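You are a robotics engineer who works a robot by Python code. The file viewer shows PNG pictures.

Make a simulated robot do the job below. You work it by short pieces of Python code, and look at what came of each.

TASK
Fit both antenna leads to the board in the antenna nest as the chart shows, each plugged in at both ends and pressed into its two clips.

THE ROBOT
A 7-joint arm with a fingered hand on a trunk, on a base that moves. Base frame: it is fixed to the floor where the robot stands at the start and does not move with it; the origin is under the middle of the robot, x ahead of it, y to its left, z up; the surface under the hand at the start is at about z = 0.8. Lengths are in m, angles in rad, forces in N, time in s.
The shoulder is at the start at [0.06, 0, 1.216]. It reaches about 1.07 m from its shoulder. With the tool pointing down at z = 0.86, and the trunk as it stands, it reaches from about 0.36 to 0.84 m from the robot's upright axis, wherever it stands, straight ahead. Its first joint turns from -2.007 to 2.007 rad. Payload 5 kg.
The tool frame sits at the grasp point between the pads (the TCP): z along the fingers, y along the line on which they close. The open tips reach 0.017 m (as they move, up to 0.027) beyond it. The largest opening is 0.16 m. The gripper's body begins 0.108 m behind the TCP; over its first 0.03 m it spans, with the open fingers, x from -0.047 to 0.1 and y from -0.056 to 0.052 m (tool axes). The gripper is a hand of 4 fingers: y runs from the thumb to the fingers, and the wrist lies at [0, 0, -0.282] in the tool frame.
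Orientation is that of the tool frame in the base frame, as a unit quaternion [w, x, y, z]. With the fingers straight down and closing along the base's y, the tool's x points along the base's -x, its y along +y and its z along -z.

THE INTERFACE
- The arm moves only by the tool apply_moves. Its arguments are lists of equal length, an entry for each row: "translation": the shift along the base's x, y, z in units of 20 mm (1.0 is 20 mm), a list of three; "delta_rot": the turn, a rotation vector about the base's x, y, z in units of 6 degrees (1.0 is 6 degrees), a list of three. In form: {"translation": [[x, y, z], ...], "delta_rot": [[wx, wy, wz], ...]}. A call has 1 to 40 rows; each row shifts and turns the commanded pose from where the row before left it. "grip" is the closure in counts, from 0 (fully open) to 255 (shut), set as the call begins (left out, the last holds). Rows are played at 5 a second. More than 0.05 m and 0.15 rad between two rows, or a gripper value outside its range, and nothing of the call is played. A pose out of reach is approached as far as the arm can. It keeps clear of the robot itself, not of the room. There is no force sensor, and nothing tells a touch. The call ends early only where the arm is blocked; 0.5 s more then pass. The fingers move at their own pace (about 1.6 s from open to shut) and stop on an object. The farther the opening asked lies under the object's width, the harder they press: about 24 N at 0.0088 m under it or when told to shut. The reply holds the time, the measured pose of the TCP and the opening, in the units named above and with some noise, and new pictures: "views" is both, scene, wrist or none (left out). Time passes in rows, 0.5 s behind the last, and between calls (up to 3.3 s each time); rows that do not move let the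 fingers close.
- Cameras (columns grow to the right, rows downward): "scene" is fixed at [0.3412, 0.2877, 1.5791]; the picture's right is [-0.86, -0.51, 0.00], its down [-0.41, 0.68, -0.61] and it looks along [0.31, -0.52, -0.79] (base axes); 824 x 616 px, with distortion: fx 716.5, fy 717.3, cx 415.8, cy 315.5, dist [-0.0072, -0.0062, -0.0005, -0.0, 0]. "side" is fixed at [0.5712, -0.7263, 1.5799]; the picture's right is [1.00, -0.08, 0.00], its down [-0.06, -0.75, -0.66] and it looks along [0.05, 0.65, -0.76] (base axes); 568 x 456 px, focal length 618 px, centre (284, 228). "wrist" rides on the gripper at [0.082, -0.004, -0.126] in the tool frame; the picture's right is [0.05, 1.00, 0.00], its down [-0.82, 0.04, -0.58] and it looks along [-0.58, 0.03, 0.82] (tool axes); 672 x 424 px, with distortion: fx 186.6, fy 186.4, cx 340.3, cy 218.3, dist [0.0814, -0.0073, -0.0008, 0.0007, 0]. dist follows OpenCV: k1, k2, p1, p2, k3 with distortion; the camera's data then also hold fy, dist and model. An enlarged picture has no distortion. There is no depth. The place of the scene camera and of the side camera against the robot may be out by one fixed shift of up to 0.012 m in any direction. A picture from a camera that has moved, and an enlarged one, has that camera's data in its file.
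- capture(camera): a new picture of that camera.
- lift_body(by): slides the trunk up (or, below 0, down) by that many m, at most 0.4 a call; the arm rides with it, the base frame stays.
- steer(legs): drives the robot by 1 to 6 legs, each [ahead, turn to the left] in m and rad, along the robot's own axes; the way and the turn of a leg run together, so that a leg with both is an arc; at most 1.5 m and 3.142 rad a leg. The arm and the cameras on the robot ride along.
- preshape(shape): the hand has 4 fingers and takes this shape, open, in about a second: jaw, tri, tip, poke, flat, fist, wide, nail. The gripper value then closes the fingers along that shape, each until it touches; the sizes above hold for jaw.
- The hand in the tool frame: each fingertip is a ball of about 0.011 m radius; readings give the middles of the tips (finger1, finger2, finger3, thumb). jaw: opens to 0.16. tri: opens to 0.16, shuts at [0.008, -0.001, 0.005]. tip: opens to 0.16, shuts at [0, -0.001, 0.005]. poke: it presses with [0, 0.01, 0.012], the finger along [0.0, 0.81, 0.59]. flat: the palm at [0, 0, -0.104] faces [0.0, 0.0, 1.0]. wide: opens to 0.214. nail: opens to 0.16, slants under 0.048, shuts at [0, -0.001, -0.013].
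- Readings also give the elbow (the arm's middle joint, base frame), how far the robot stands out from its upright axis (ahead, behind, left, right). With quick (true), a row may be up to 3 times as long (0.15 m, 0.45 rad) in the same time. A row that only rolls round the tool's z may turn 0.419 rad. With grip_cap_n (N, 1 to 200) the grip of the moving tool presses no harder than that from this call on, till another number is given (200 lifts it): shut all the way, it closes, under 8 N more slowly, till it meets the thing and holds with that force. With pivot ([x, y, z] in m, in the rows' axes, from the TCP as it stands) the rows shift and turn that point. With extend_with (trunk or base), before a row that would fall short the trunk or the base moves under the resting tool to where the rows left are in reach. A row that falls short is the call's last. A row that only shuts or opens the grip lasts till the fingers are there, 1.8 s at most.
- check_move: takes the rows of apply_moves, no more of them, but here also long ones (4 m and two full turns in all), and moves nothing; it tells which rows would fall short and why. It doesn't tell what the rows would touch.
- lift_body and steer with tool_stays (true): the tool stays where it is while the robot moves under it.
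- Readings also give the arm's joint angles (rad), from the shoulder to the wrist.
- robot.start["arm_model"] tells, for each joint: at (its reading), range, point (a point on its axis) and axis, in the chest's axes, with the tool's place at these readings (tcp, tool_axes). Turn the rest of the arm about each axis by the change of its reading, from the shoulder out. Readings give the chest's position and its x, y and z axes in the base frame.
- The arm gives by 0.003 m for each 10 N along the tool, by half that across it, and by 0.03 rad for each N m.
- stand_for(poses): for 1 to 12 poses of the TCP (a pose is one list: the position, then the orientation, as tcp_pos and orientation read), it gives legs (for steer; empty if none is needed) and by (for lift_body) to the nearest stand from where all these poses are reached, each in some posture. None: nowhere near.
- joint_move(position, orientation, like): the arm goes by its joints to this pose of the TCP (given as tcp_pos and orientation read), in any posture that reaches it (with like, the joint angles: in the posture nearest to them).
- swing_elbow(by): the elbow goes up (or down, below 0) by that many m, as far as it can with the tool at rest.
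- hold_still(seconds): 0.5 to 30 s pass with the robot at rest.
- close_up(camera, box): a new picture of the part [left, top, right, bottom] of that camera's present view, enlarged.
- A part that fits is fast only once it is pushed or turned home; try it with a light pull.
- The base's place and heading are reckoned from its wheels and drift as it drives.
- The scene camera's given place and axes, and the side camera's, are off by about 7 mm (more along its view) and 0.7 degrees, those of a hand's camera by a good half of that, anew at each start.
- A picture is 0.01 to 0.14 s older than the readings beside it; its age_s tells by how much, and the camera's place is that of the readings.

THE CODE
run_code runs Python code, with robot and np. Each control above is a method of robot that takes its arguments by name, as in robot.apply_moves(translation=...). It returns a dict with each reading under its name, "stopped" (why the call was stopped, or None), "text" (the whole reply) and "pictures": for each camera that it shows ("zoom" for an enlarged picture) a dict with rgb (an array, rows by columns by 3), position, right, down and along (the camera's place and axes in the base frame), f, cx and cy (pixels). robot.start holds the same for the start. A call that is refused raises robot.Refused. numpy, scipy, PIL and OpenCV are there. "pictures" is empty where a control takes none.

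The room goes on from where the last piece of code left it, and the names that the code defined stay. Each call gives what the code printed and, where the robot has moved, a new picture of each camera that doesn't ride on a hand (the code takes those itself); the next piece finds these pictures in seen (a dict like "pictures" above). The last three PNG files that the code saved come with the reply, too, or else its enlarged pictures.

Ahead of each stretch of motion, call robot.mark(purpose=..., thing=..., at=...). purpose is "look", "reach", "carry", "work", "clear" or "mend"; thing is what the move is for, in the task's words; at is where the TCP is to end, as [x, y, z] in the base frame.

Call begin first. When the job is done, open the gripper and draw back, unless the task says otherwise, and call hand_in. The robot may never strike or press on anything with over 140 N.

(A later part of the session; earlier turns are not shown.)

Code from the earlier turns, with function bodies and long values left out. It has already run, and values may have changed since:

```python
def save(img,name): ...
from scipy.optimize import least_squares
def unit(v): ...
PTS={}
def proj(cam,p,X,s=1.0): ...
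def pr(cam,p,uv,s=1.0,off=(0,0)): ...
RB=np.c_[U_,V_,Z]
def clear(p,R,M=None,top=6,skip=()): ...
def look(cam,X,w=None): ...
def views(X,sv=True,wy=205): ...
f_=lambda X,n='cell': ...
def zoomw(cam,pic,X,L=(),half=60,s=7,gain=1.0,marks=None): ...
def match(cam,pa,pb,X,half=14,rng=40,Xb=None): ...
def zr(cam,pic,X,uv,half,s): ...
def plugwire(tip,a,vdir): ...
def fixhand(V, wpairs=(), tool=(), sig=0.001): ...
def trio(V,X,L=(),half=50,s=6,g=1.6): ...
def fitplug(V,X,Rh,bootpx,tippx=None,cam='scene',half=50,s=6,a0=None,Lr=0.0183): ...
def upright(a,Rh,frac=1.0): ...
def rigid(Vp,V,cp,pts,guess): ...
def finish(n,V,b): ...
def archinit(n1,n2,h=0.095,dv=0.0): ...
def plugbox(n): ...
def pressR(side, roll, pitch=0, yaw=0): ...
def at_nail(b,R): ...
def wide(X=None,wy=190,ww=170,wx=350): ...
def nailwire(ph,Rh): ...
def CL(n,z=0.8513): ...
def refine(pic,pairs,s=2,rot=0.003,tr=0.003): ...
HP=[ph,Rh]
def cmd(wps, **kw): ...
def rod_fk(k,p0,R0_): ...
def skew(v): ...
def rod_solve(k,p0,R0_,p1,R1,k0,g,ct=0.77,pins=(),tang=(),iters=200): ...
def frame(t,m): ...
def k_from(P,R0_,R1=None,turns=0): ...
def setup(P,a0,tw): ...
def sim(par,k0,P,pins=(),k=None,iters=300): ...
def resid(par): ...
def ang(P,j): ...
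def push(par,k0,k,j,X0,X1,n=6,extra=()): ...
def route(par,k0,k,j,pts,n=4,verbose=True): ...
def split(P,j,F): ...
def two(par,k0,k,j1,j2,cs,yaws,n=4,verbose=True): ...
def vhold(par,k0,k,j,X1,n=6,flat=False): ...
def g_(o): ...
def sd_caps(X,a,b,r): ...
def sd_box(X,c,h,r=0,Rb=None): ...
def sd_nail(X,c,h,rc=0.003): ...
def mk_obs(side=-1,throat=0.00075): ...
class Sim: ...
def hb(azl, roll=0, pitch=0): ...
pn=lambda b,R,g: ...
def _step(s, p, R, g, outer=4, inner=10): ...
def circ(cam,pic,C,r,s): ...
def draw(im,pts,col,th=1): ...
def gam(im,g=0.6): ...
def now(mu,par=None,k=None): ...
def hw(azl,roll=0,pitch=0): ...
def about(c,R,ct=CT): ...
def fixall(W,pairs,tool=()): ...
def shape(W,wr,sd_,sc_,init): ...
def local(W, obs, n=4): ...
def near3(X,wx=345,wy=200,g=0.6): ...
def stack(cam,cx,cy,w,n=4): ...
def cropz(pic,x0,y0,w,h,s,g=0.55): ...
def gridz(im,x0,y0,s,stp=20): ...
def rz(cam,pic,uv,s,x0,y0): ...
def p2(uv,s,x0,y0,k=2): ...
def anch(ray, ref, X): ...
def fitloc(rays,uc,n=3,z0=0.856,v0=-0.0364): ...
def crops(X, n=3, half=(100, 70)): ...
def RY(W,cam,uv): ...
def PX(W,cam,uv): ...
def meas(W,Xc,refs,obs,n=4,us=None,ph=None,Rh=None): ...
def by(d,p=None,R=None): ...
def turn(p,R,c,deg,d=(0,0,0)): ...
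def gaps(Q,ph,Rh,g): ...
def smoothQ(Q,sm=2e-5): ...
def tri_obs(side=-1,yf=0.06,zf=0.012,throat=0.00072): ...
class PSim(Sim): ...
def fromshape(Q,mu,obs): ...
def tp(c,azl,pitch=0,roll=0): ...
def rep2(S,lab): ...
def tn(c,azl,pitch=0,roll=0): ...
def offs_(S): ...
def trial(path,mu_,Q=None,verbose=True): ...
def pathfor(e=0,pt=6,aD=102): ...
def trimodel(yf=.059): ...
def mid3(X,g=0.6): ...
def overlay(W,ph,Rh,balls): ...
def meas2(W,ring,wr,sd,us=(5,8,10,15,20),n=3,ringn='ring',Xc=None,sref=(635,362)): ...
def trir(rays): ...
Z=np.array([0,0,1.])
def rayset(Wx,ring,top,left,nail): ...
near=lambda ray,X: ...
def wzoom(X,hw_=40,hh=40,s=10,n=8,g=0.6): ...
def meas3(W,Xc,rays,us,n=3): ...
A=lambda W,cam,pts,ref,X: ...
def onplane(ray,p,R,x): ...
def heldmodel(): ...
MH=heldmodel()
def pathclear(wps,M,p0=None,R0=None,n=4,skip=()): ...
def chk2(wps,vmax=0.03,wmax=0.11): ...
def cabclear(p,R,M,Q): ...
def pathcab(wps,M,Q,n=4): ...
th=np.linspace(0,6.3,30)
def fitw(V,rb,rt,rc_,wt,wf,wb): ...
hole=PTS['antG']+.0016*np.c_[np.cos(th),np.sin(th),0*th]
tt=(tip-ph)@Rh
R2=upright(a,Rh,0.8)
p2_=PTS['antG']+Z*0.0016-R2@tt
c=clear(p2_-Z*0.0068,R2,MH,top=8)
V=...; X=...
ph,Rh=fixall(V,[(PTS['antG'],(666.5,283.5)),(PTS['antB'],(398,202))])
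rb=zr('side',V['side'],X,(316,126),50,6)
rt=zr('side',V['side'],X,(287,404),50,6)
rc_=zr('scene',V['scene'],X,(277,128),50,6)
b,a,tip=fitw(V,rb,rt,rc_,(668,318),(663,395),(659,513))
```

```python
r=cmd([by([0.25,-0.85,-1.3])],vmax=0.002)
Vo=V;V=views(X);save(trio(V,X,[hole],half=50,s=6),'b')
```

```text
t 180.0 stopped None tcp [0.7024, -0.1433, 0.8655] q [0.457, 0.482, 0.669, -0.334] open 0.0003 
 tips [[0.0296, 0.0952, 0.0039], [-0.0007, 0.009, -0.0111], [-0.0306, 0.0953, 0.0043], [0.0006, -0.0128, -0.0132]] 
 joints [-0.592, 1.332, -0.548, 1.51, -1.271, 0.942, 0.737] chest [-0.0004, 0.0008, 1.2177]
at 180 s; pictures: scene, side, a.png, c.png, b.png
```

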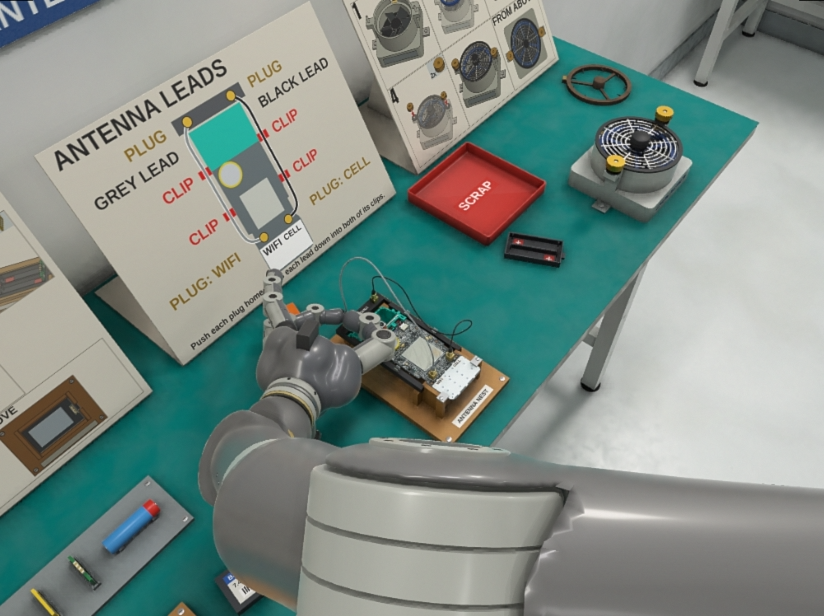

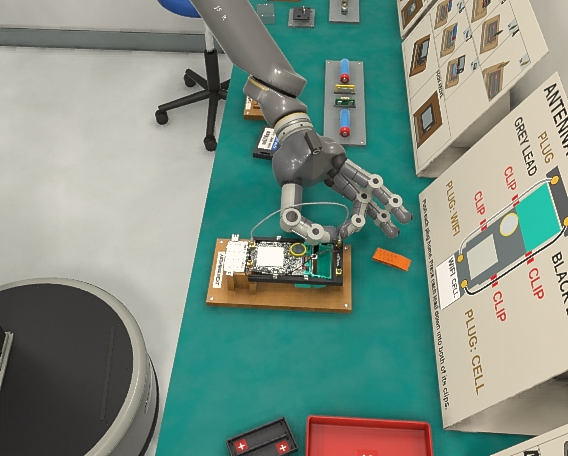

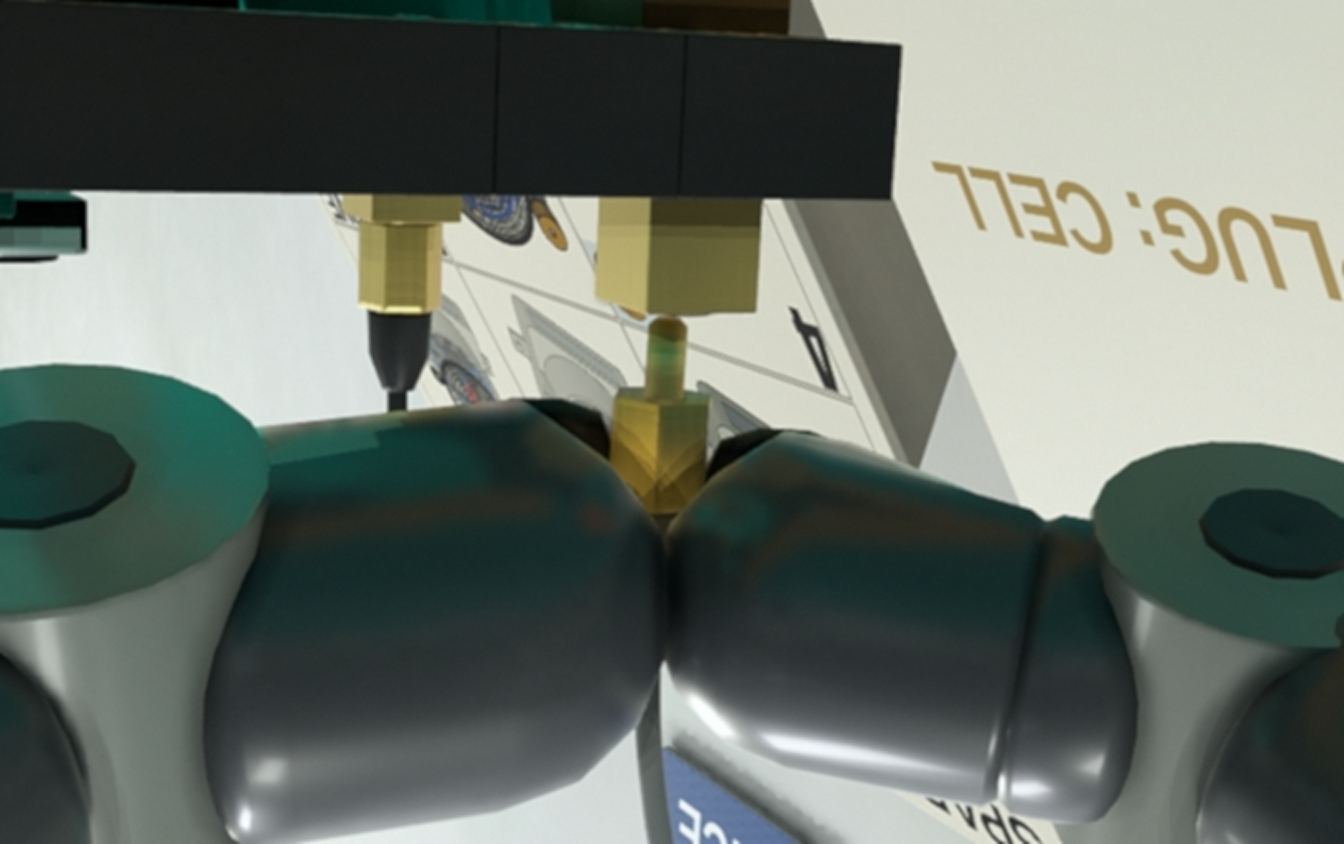

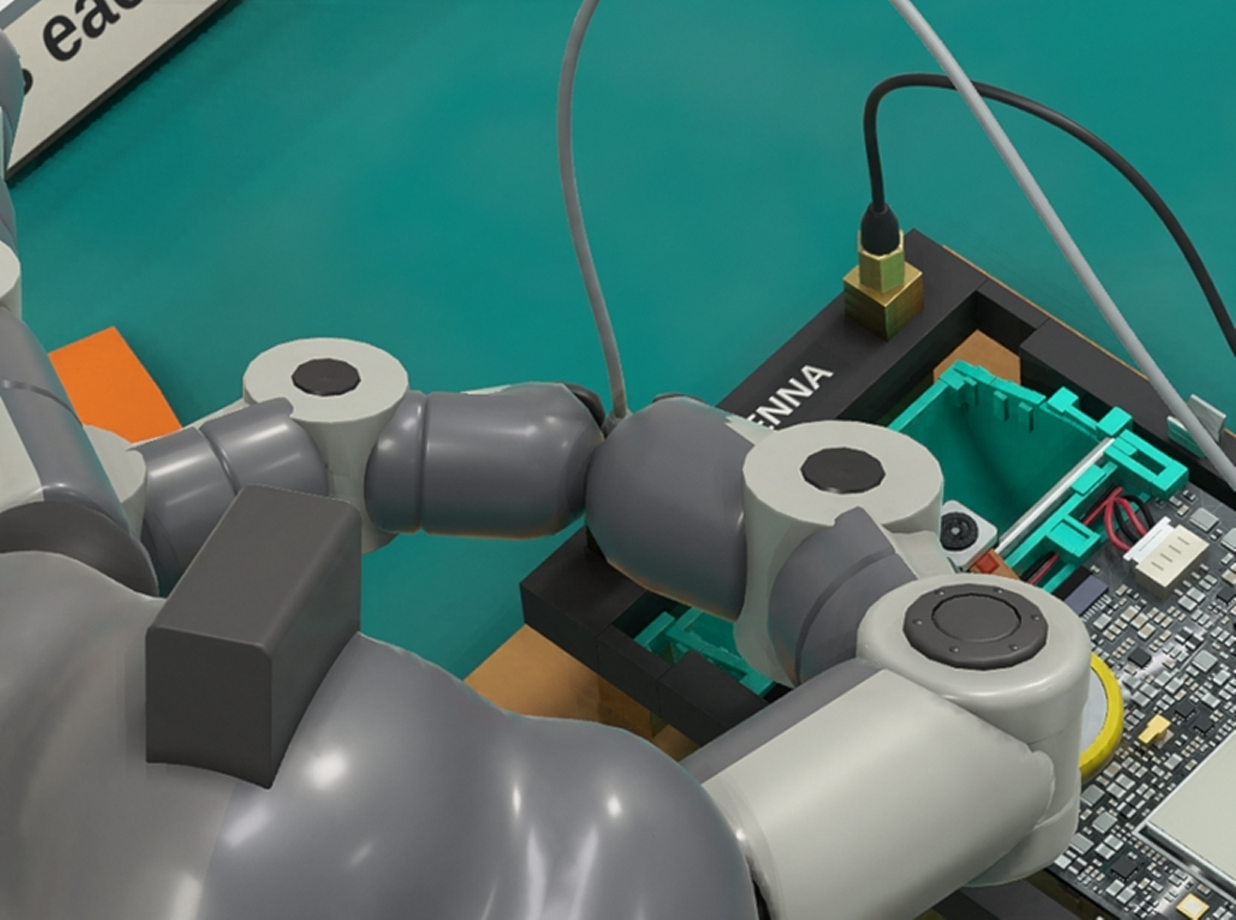

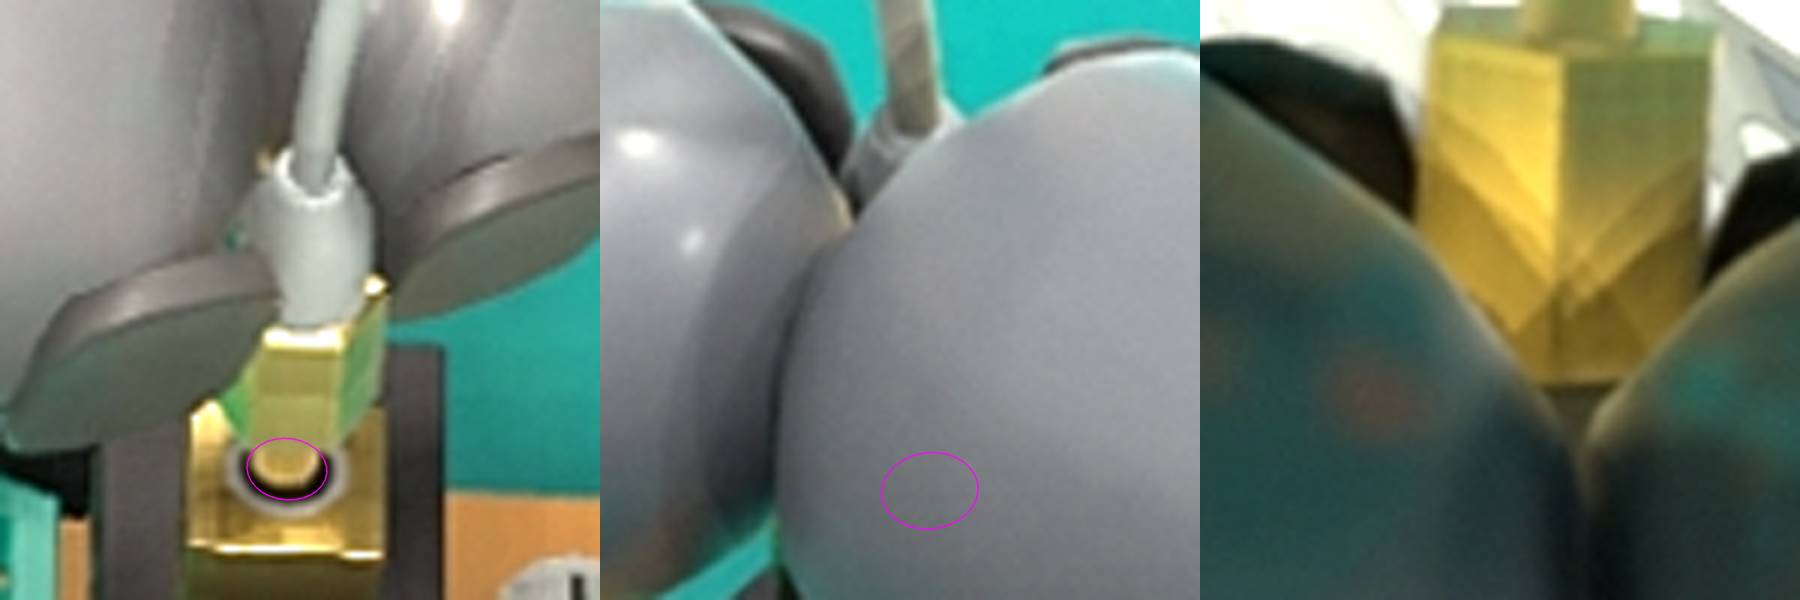

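```python
import inspect
X=PTS['antG']+Z*0.010
V=views(X)
print(b, f_(b,'antG'))
```

```text
[ 0.699  -0.1397  0.8763] [-0.21  0.36 20.93]
at 180 s; pictures: a.png, b.png, c.png
```

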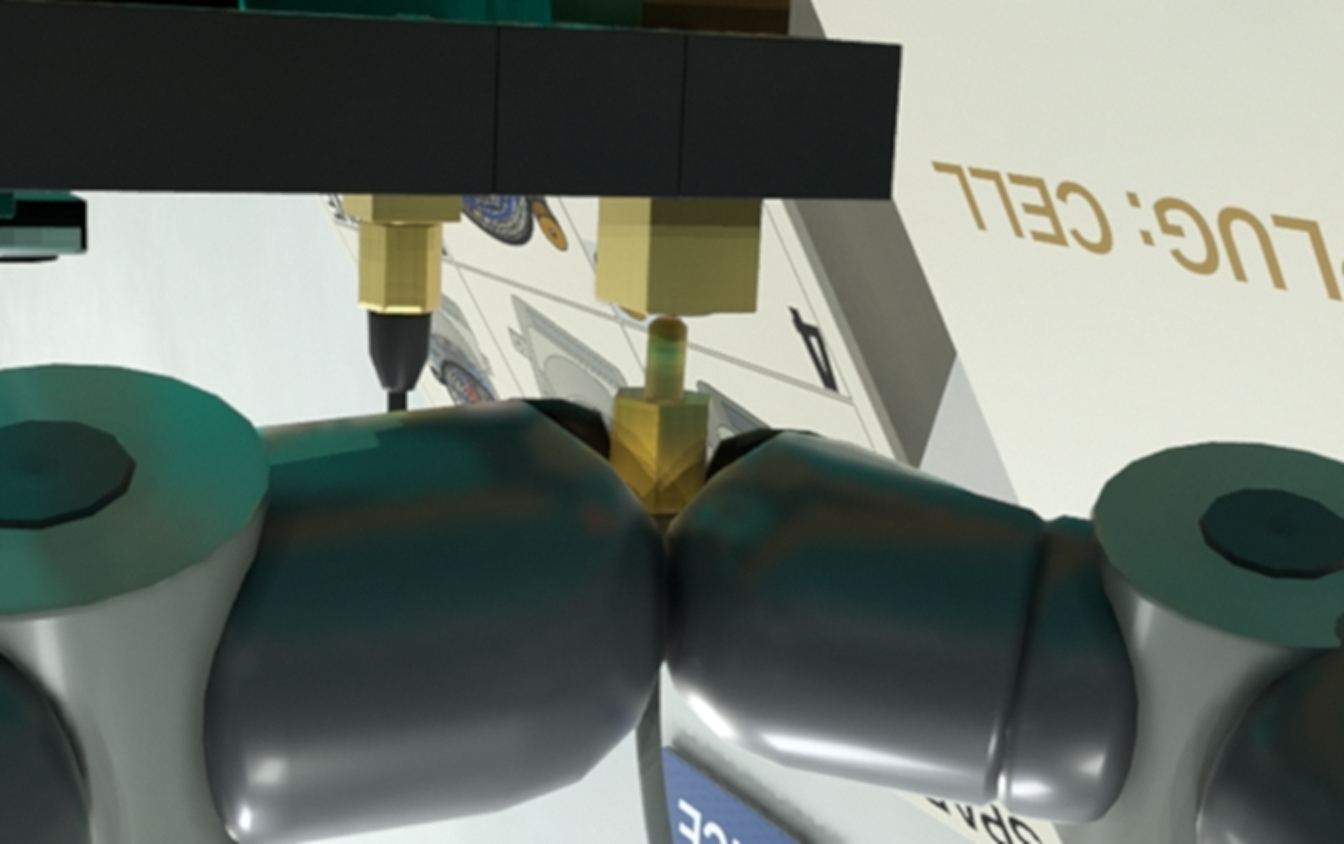

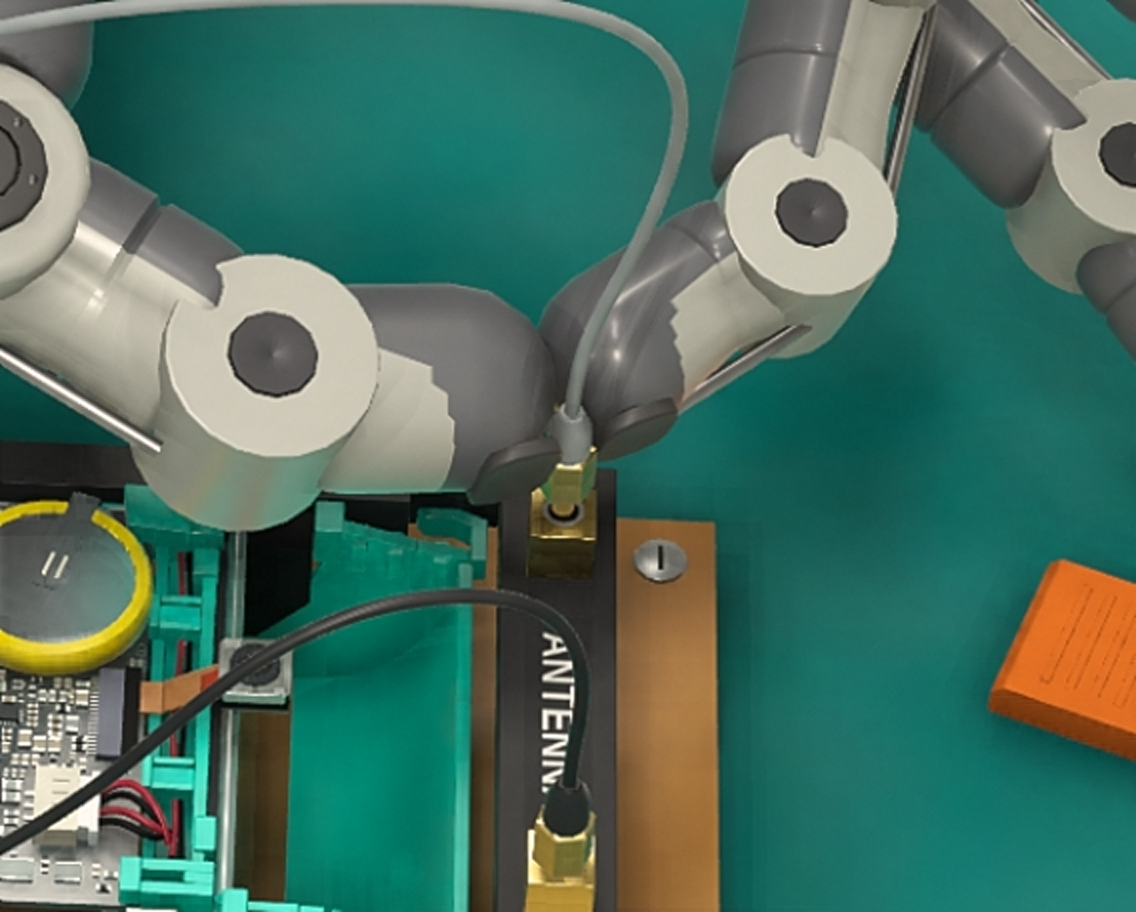

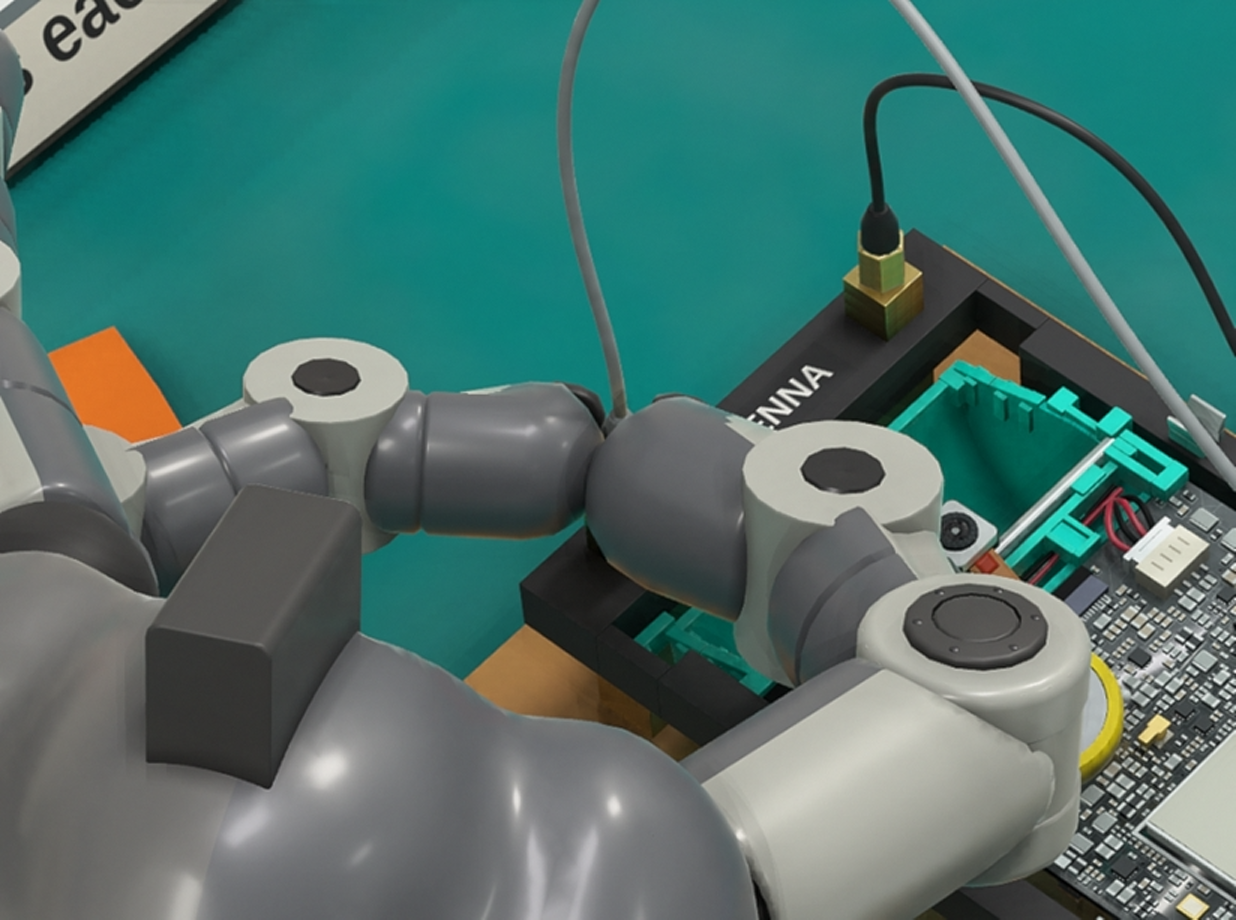

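```python
robot.mark(purpose='work',thing='push the grey lead\'s plug home in the antenna socket',at=by([0.35,0.2,-7.8])[0].round(4).tolist())
r=cmd([by([0.35,0.2,-0.8]),by([0.35,0.2,-7.8])],vmax=0.002,grip=255,grip_cap_n=15)
V0=V
V=views(X)
```

```text
t 181.4 stopped None tcp [0.7021, -0.1432, 0.8614] q [0.459, 0.481, 0.667, -0.335] open 0.0003 
 tips [[0.0296, 0.0952, 0.0039], [-0.0007, 0.009, -0.0111], [-0.0304, 0.0954, 0.0036], [0.0006, -0.0128, -0.0132]] 
 joints [-0.59, 1.347, -0.546, 1.494, -1.269, 0.948, 0.738] chest [-0.001, 0.001, 1.2179]
at 181 s; pictures: scene, side, a.png, b.png, c.png
```

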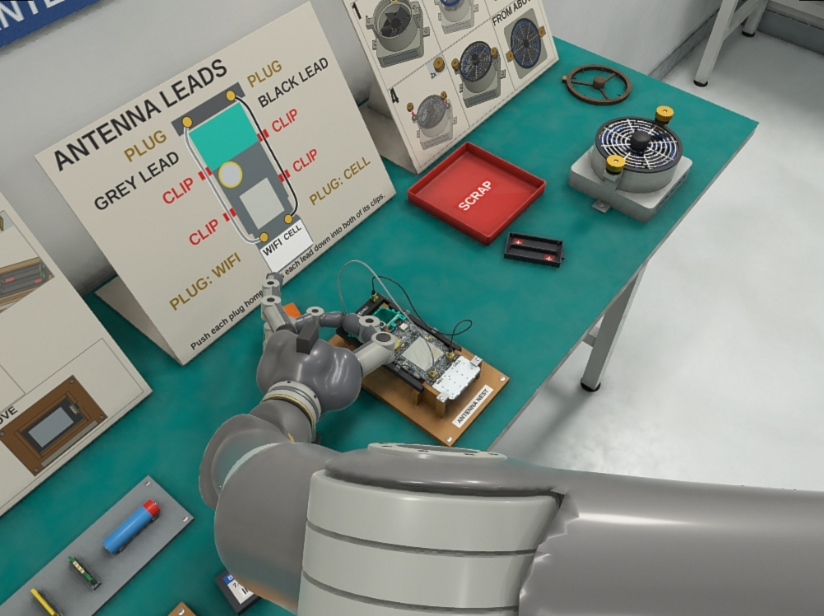

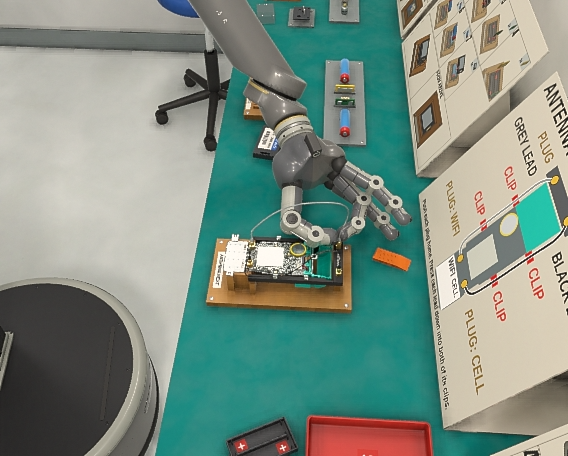

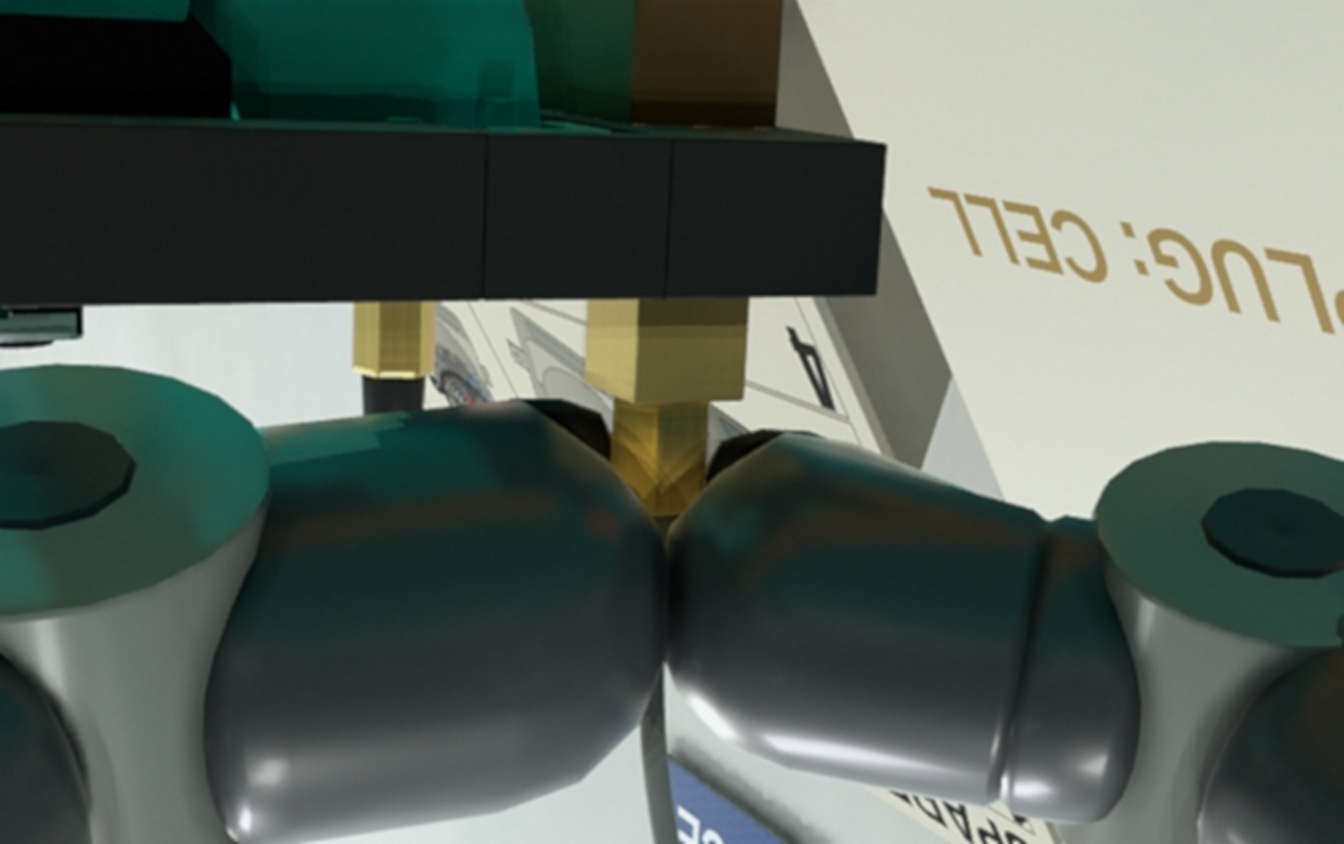

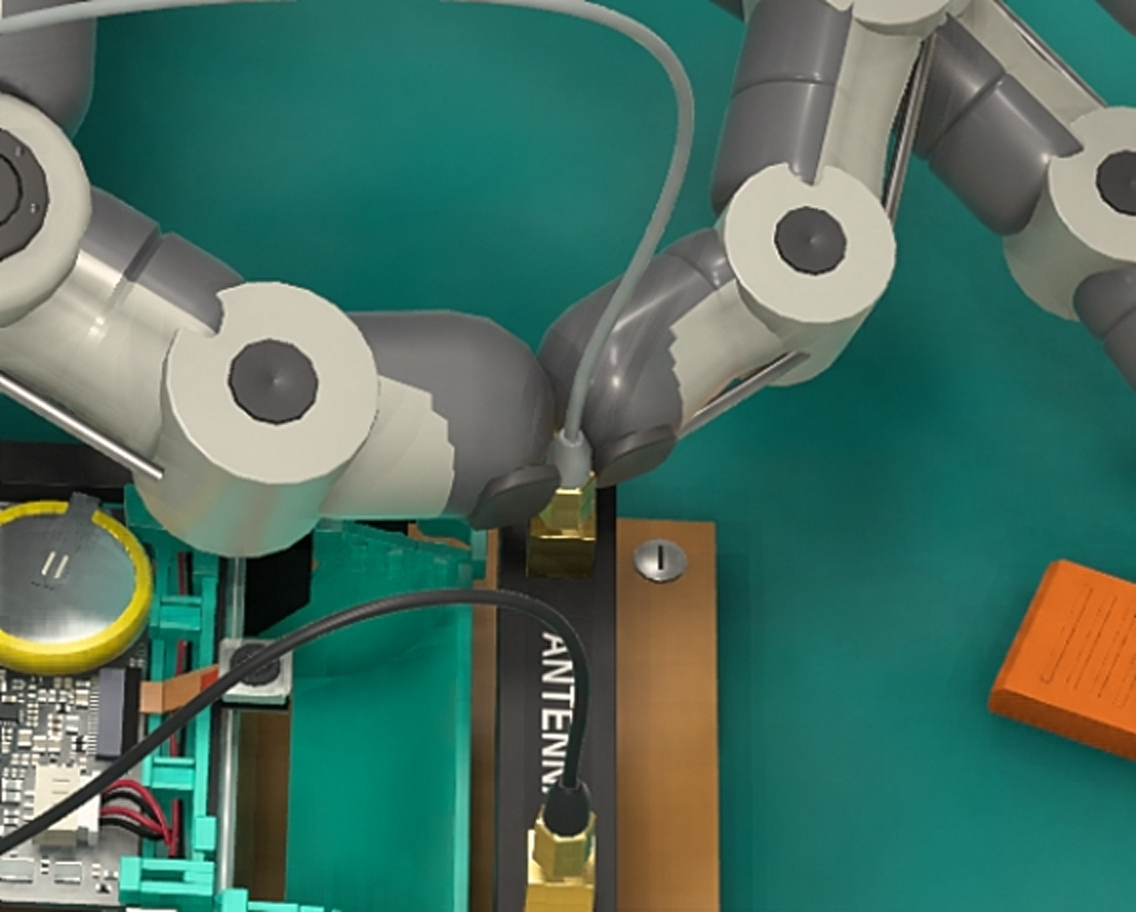

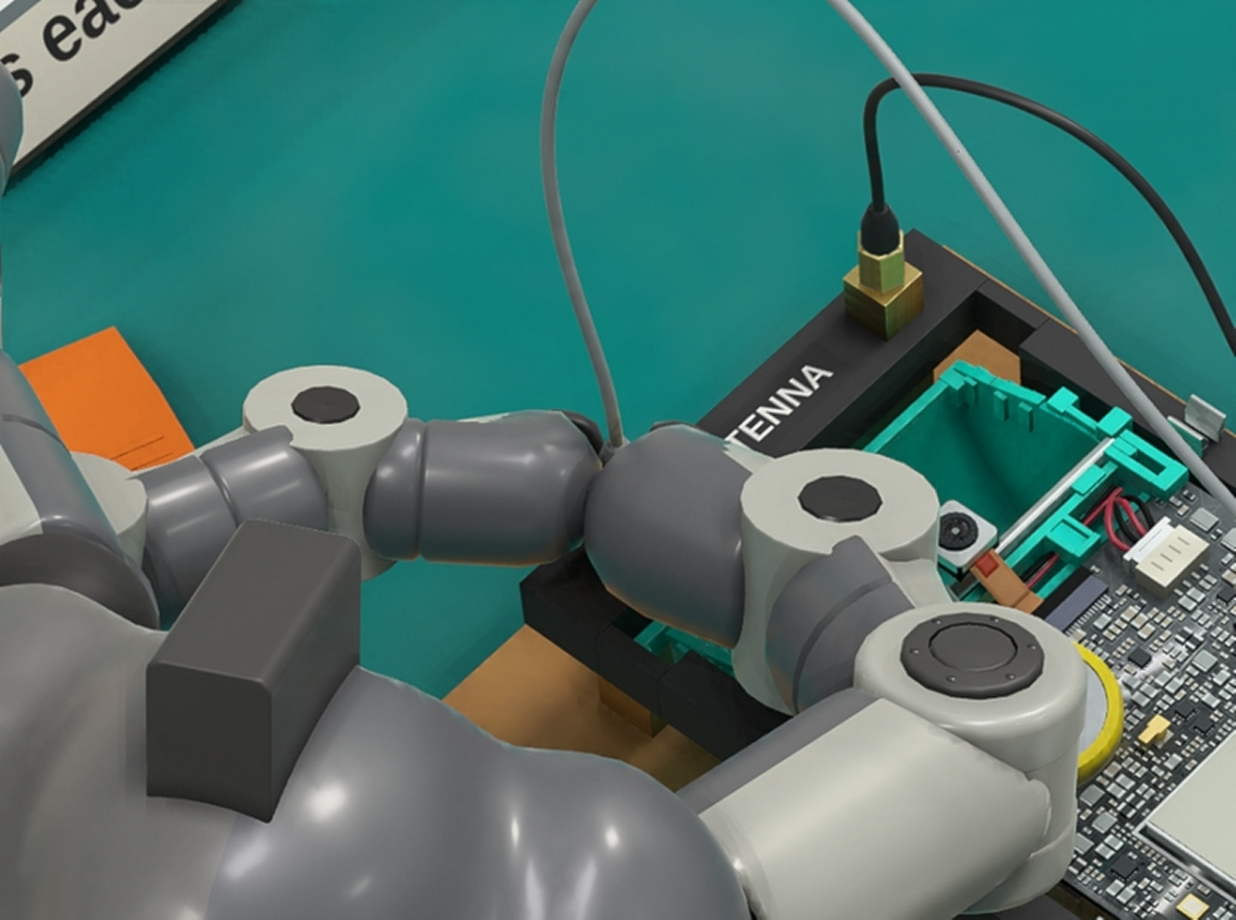

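```python
V1=V
r=cmd([by([0,0,-1.6])],vmax=0.001)
V2=views(X,sv=False)
Xb=PTS['antG']+Z*0.014
for Va,Vb in[(V0,V1),(V1,V2)]:
    m=match('side',Va['side'],Vb['side'],Xb,14,40)
    print(m, proj('side',Va['side'],Xb))
print(proj('side',V1['side'],[Xb,Xb+Z*0.001]))
save(np.vstack([trio(V1,PTS['antG']+Z*0.006,half=70,s=4),trio(V2,PTS['antG']+Z*0.006,half=70,s=4)]),'a')
```

```text
t 182.1 stopped None tcp [0.702, -0.1433, 0.8612] q [0.459, 0.482, 0.667, -0.335] open 0.0003 
 tips [[0.0296, 0.0952, 0.0039], [-0.0007, 0.009, -0.0111], [-0.0304, 0.0954, 0.0036], [0.0006, -0.0128, -0.0132]] 
 joints [-0.59, 1.347, -0.546, 1.494, -1.271, 0.946, 0.74] chest [-0.0011, 0.0003, 1.2169]
(array([284.7094, 229.4174]), np.float32(0.95610696)) [[285.1606 217.1957]]
(array([285.1584, 217.25  ]), np.float32(0.99815035)) [[285.1606 217.1957]]
[[285.1606 217.1957]
 [285.4379 214.4858]]
at 182 s; pictures: scene, side, a.png
```

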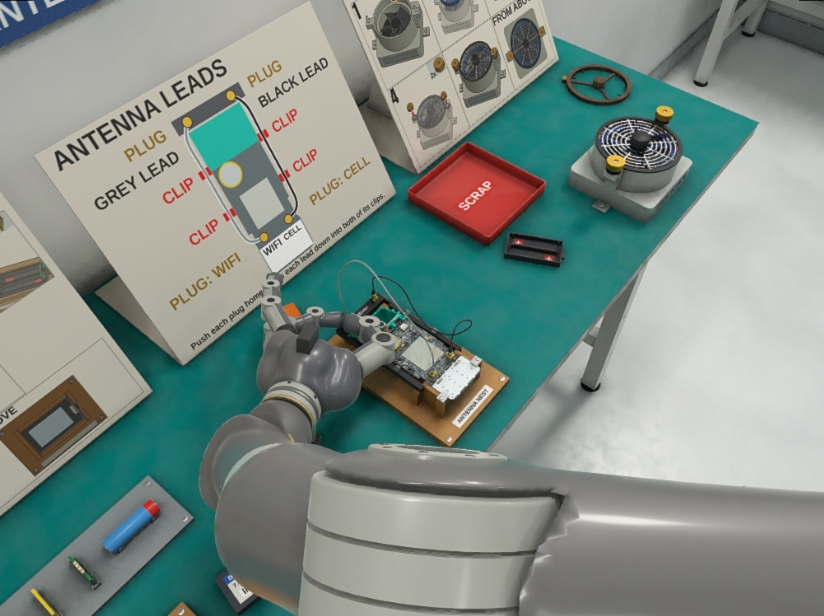

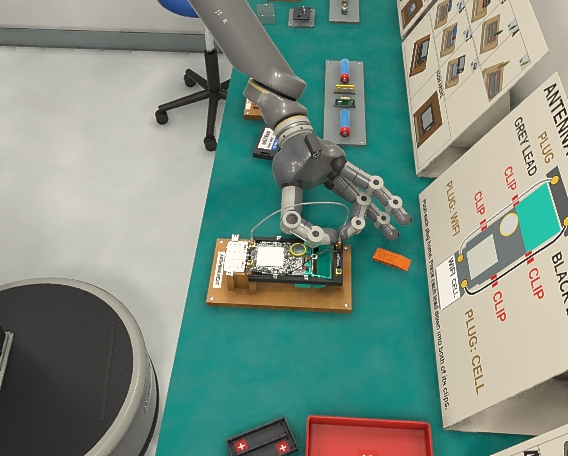

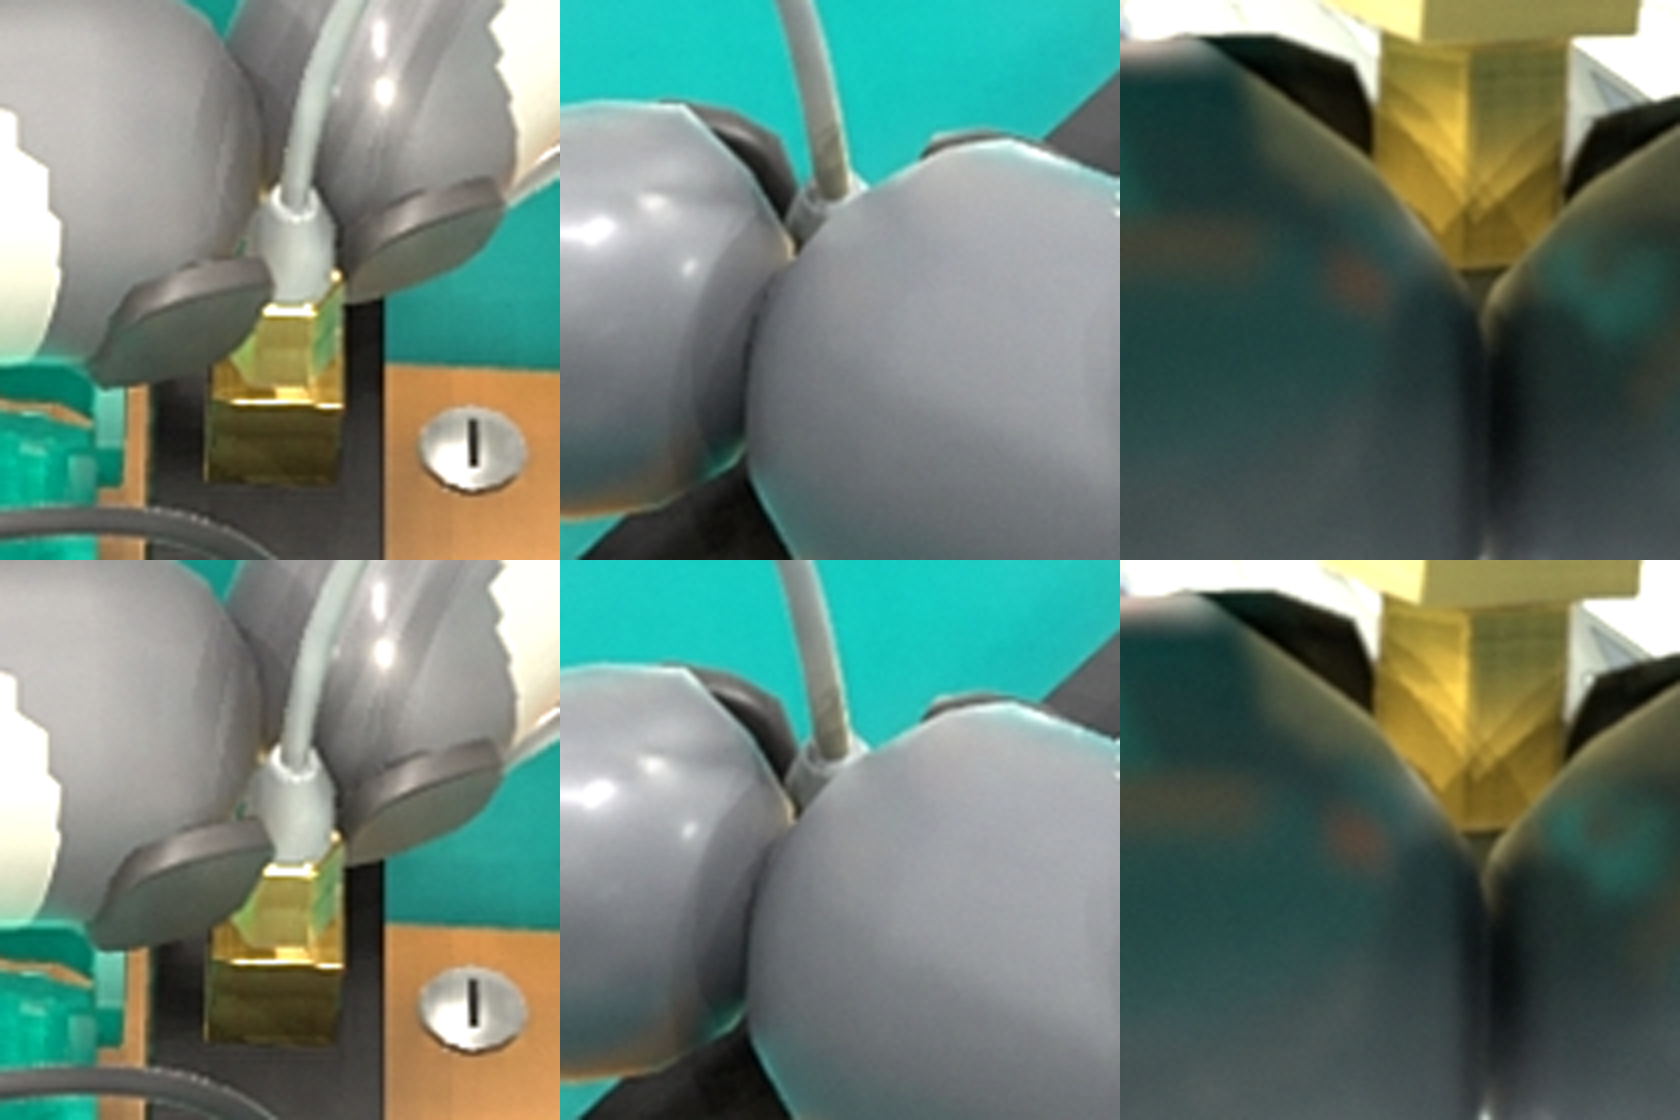

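```python
sd=V2['side']
sdB=look('side',PTS['antB']+Z*0.006)
a=zoomw('side',sd,PTS['antG']+Z*0.005,(),45,9,1.5)
c=zoomw('side',sdB,PTS['antB']+Z*0.005,(),45,9,1.5)
save(np.hstack([a,c]),'a')
for n,p in[('antG',sd),('antB',sdB)]:
    print(n,proj('side',p,[PTS[n],PTS[n]+Z*0.001,PTS[n]+Z*0.005,PTS[n]+Z*0.0135]))
print([k for k in PTS])
```

```text
antG [[281.3249 254.6763]
 [281.596  252.0272]
 [282.6848 241.3879]
 [285.0221 218.549 ]]
antB [[282.0783 243.7503]
 [282.3589 241.1443]
 [283.486  230.6769]
 [285.9066 208.1984]]
['antB', 'antG', 'bA_boot', 'bA_tip', 'bB_boot', 'bB_tip', 'cam', 'cell', 'clampB', 'clampG', 'clipB1', 'clipB2', 'clipG1', 'clipG2', 'dot1', 'dot2', 'dot3', 'gA_boot', 'gA_tip', 'gB_boot', 'gB_tip', 'knob', 'ring', 'scrBfar', 'scrBnear', 'scrGfar', 'scrGnear', 'wifi']
at 182 s; pictures: a.png
```

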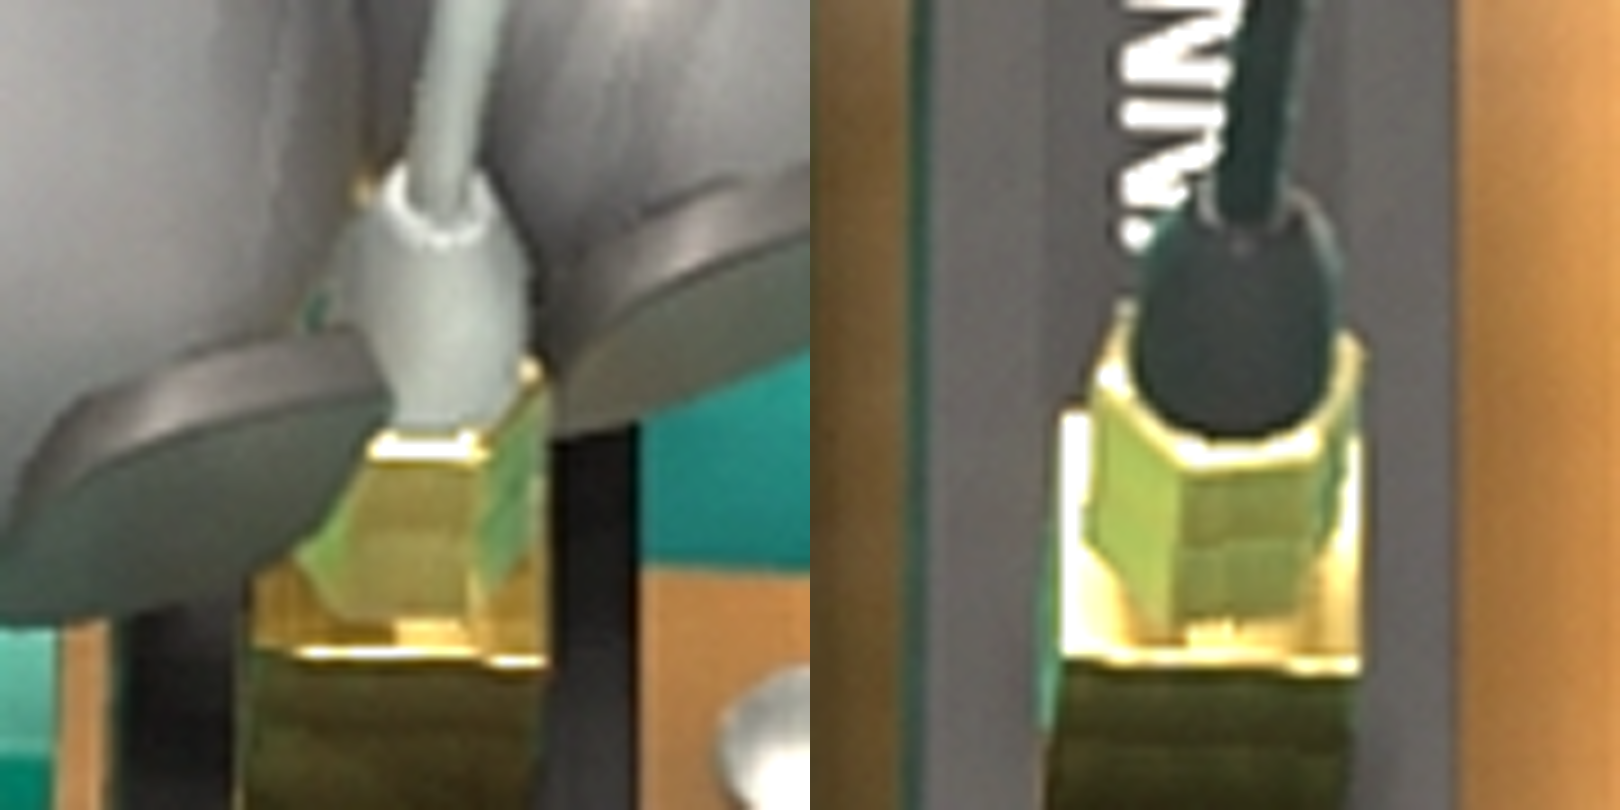

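```python
robot.mark(purpose='work',thing='light pull on the grey lead\'s antenna plug',at=by([0,0,7.5])[0].round(4).tolist())
r=cmd([by([0,0,7.5])],vmax=0.002,grip=255,grip_cap_n=2)
V3=views(X,sv=False)
m=match('side',V2['side'],V3['side'],Xb,10,40);print(m)
save(np.vstack([trio(V2,PTS['antG']+Z*0.006,half=70,s=4),trio(V3,PTS['antG']+Z*0.006,half=70,s=4)]),'a')
```

```text
t 183.8 stopped None tcp [0.7011, -0.1422, 0.8647] q [0.457, 0.482, 0.668, -0.335] open 0.0003 
 tips [[0.03, 0.1133, -0.0055], [-0.0007, 0.009, -0.0111], [-0.03, 0.113, -0.0065], [0.0006, -0.0128, -0.0132]] 
 joints [-0.592, 1.339, -0.548, 1.503, -1.269, 0.942, 0.738] chest [0.001, 0.0004, 1.2169]
(array([285.2538, 216.9675]), np.float32(0.92192125))
at 184 s; pictures: scene, side, a.png
```

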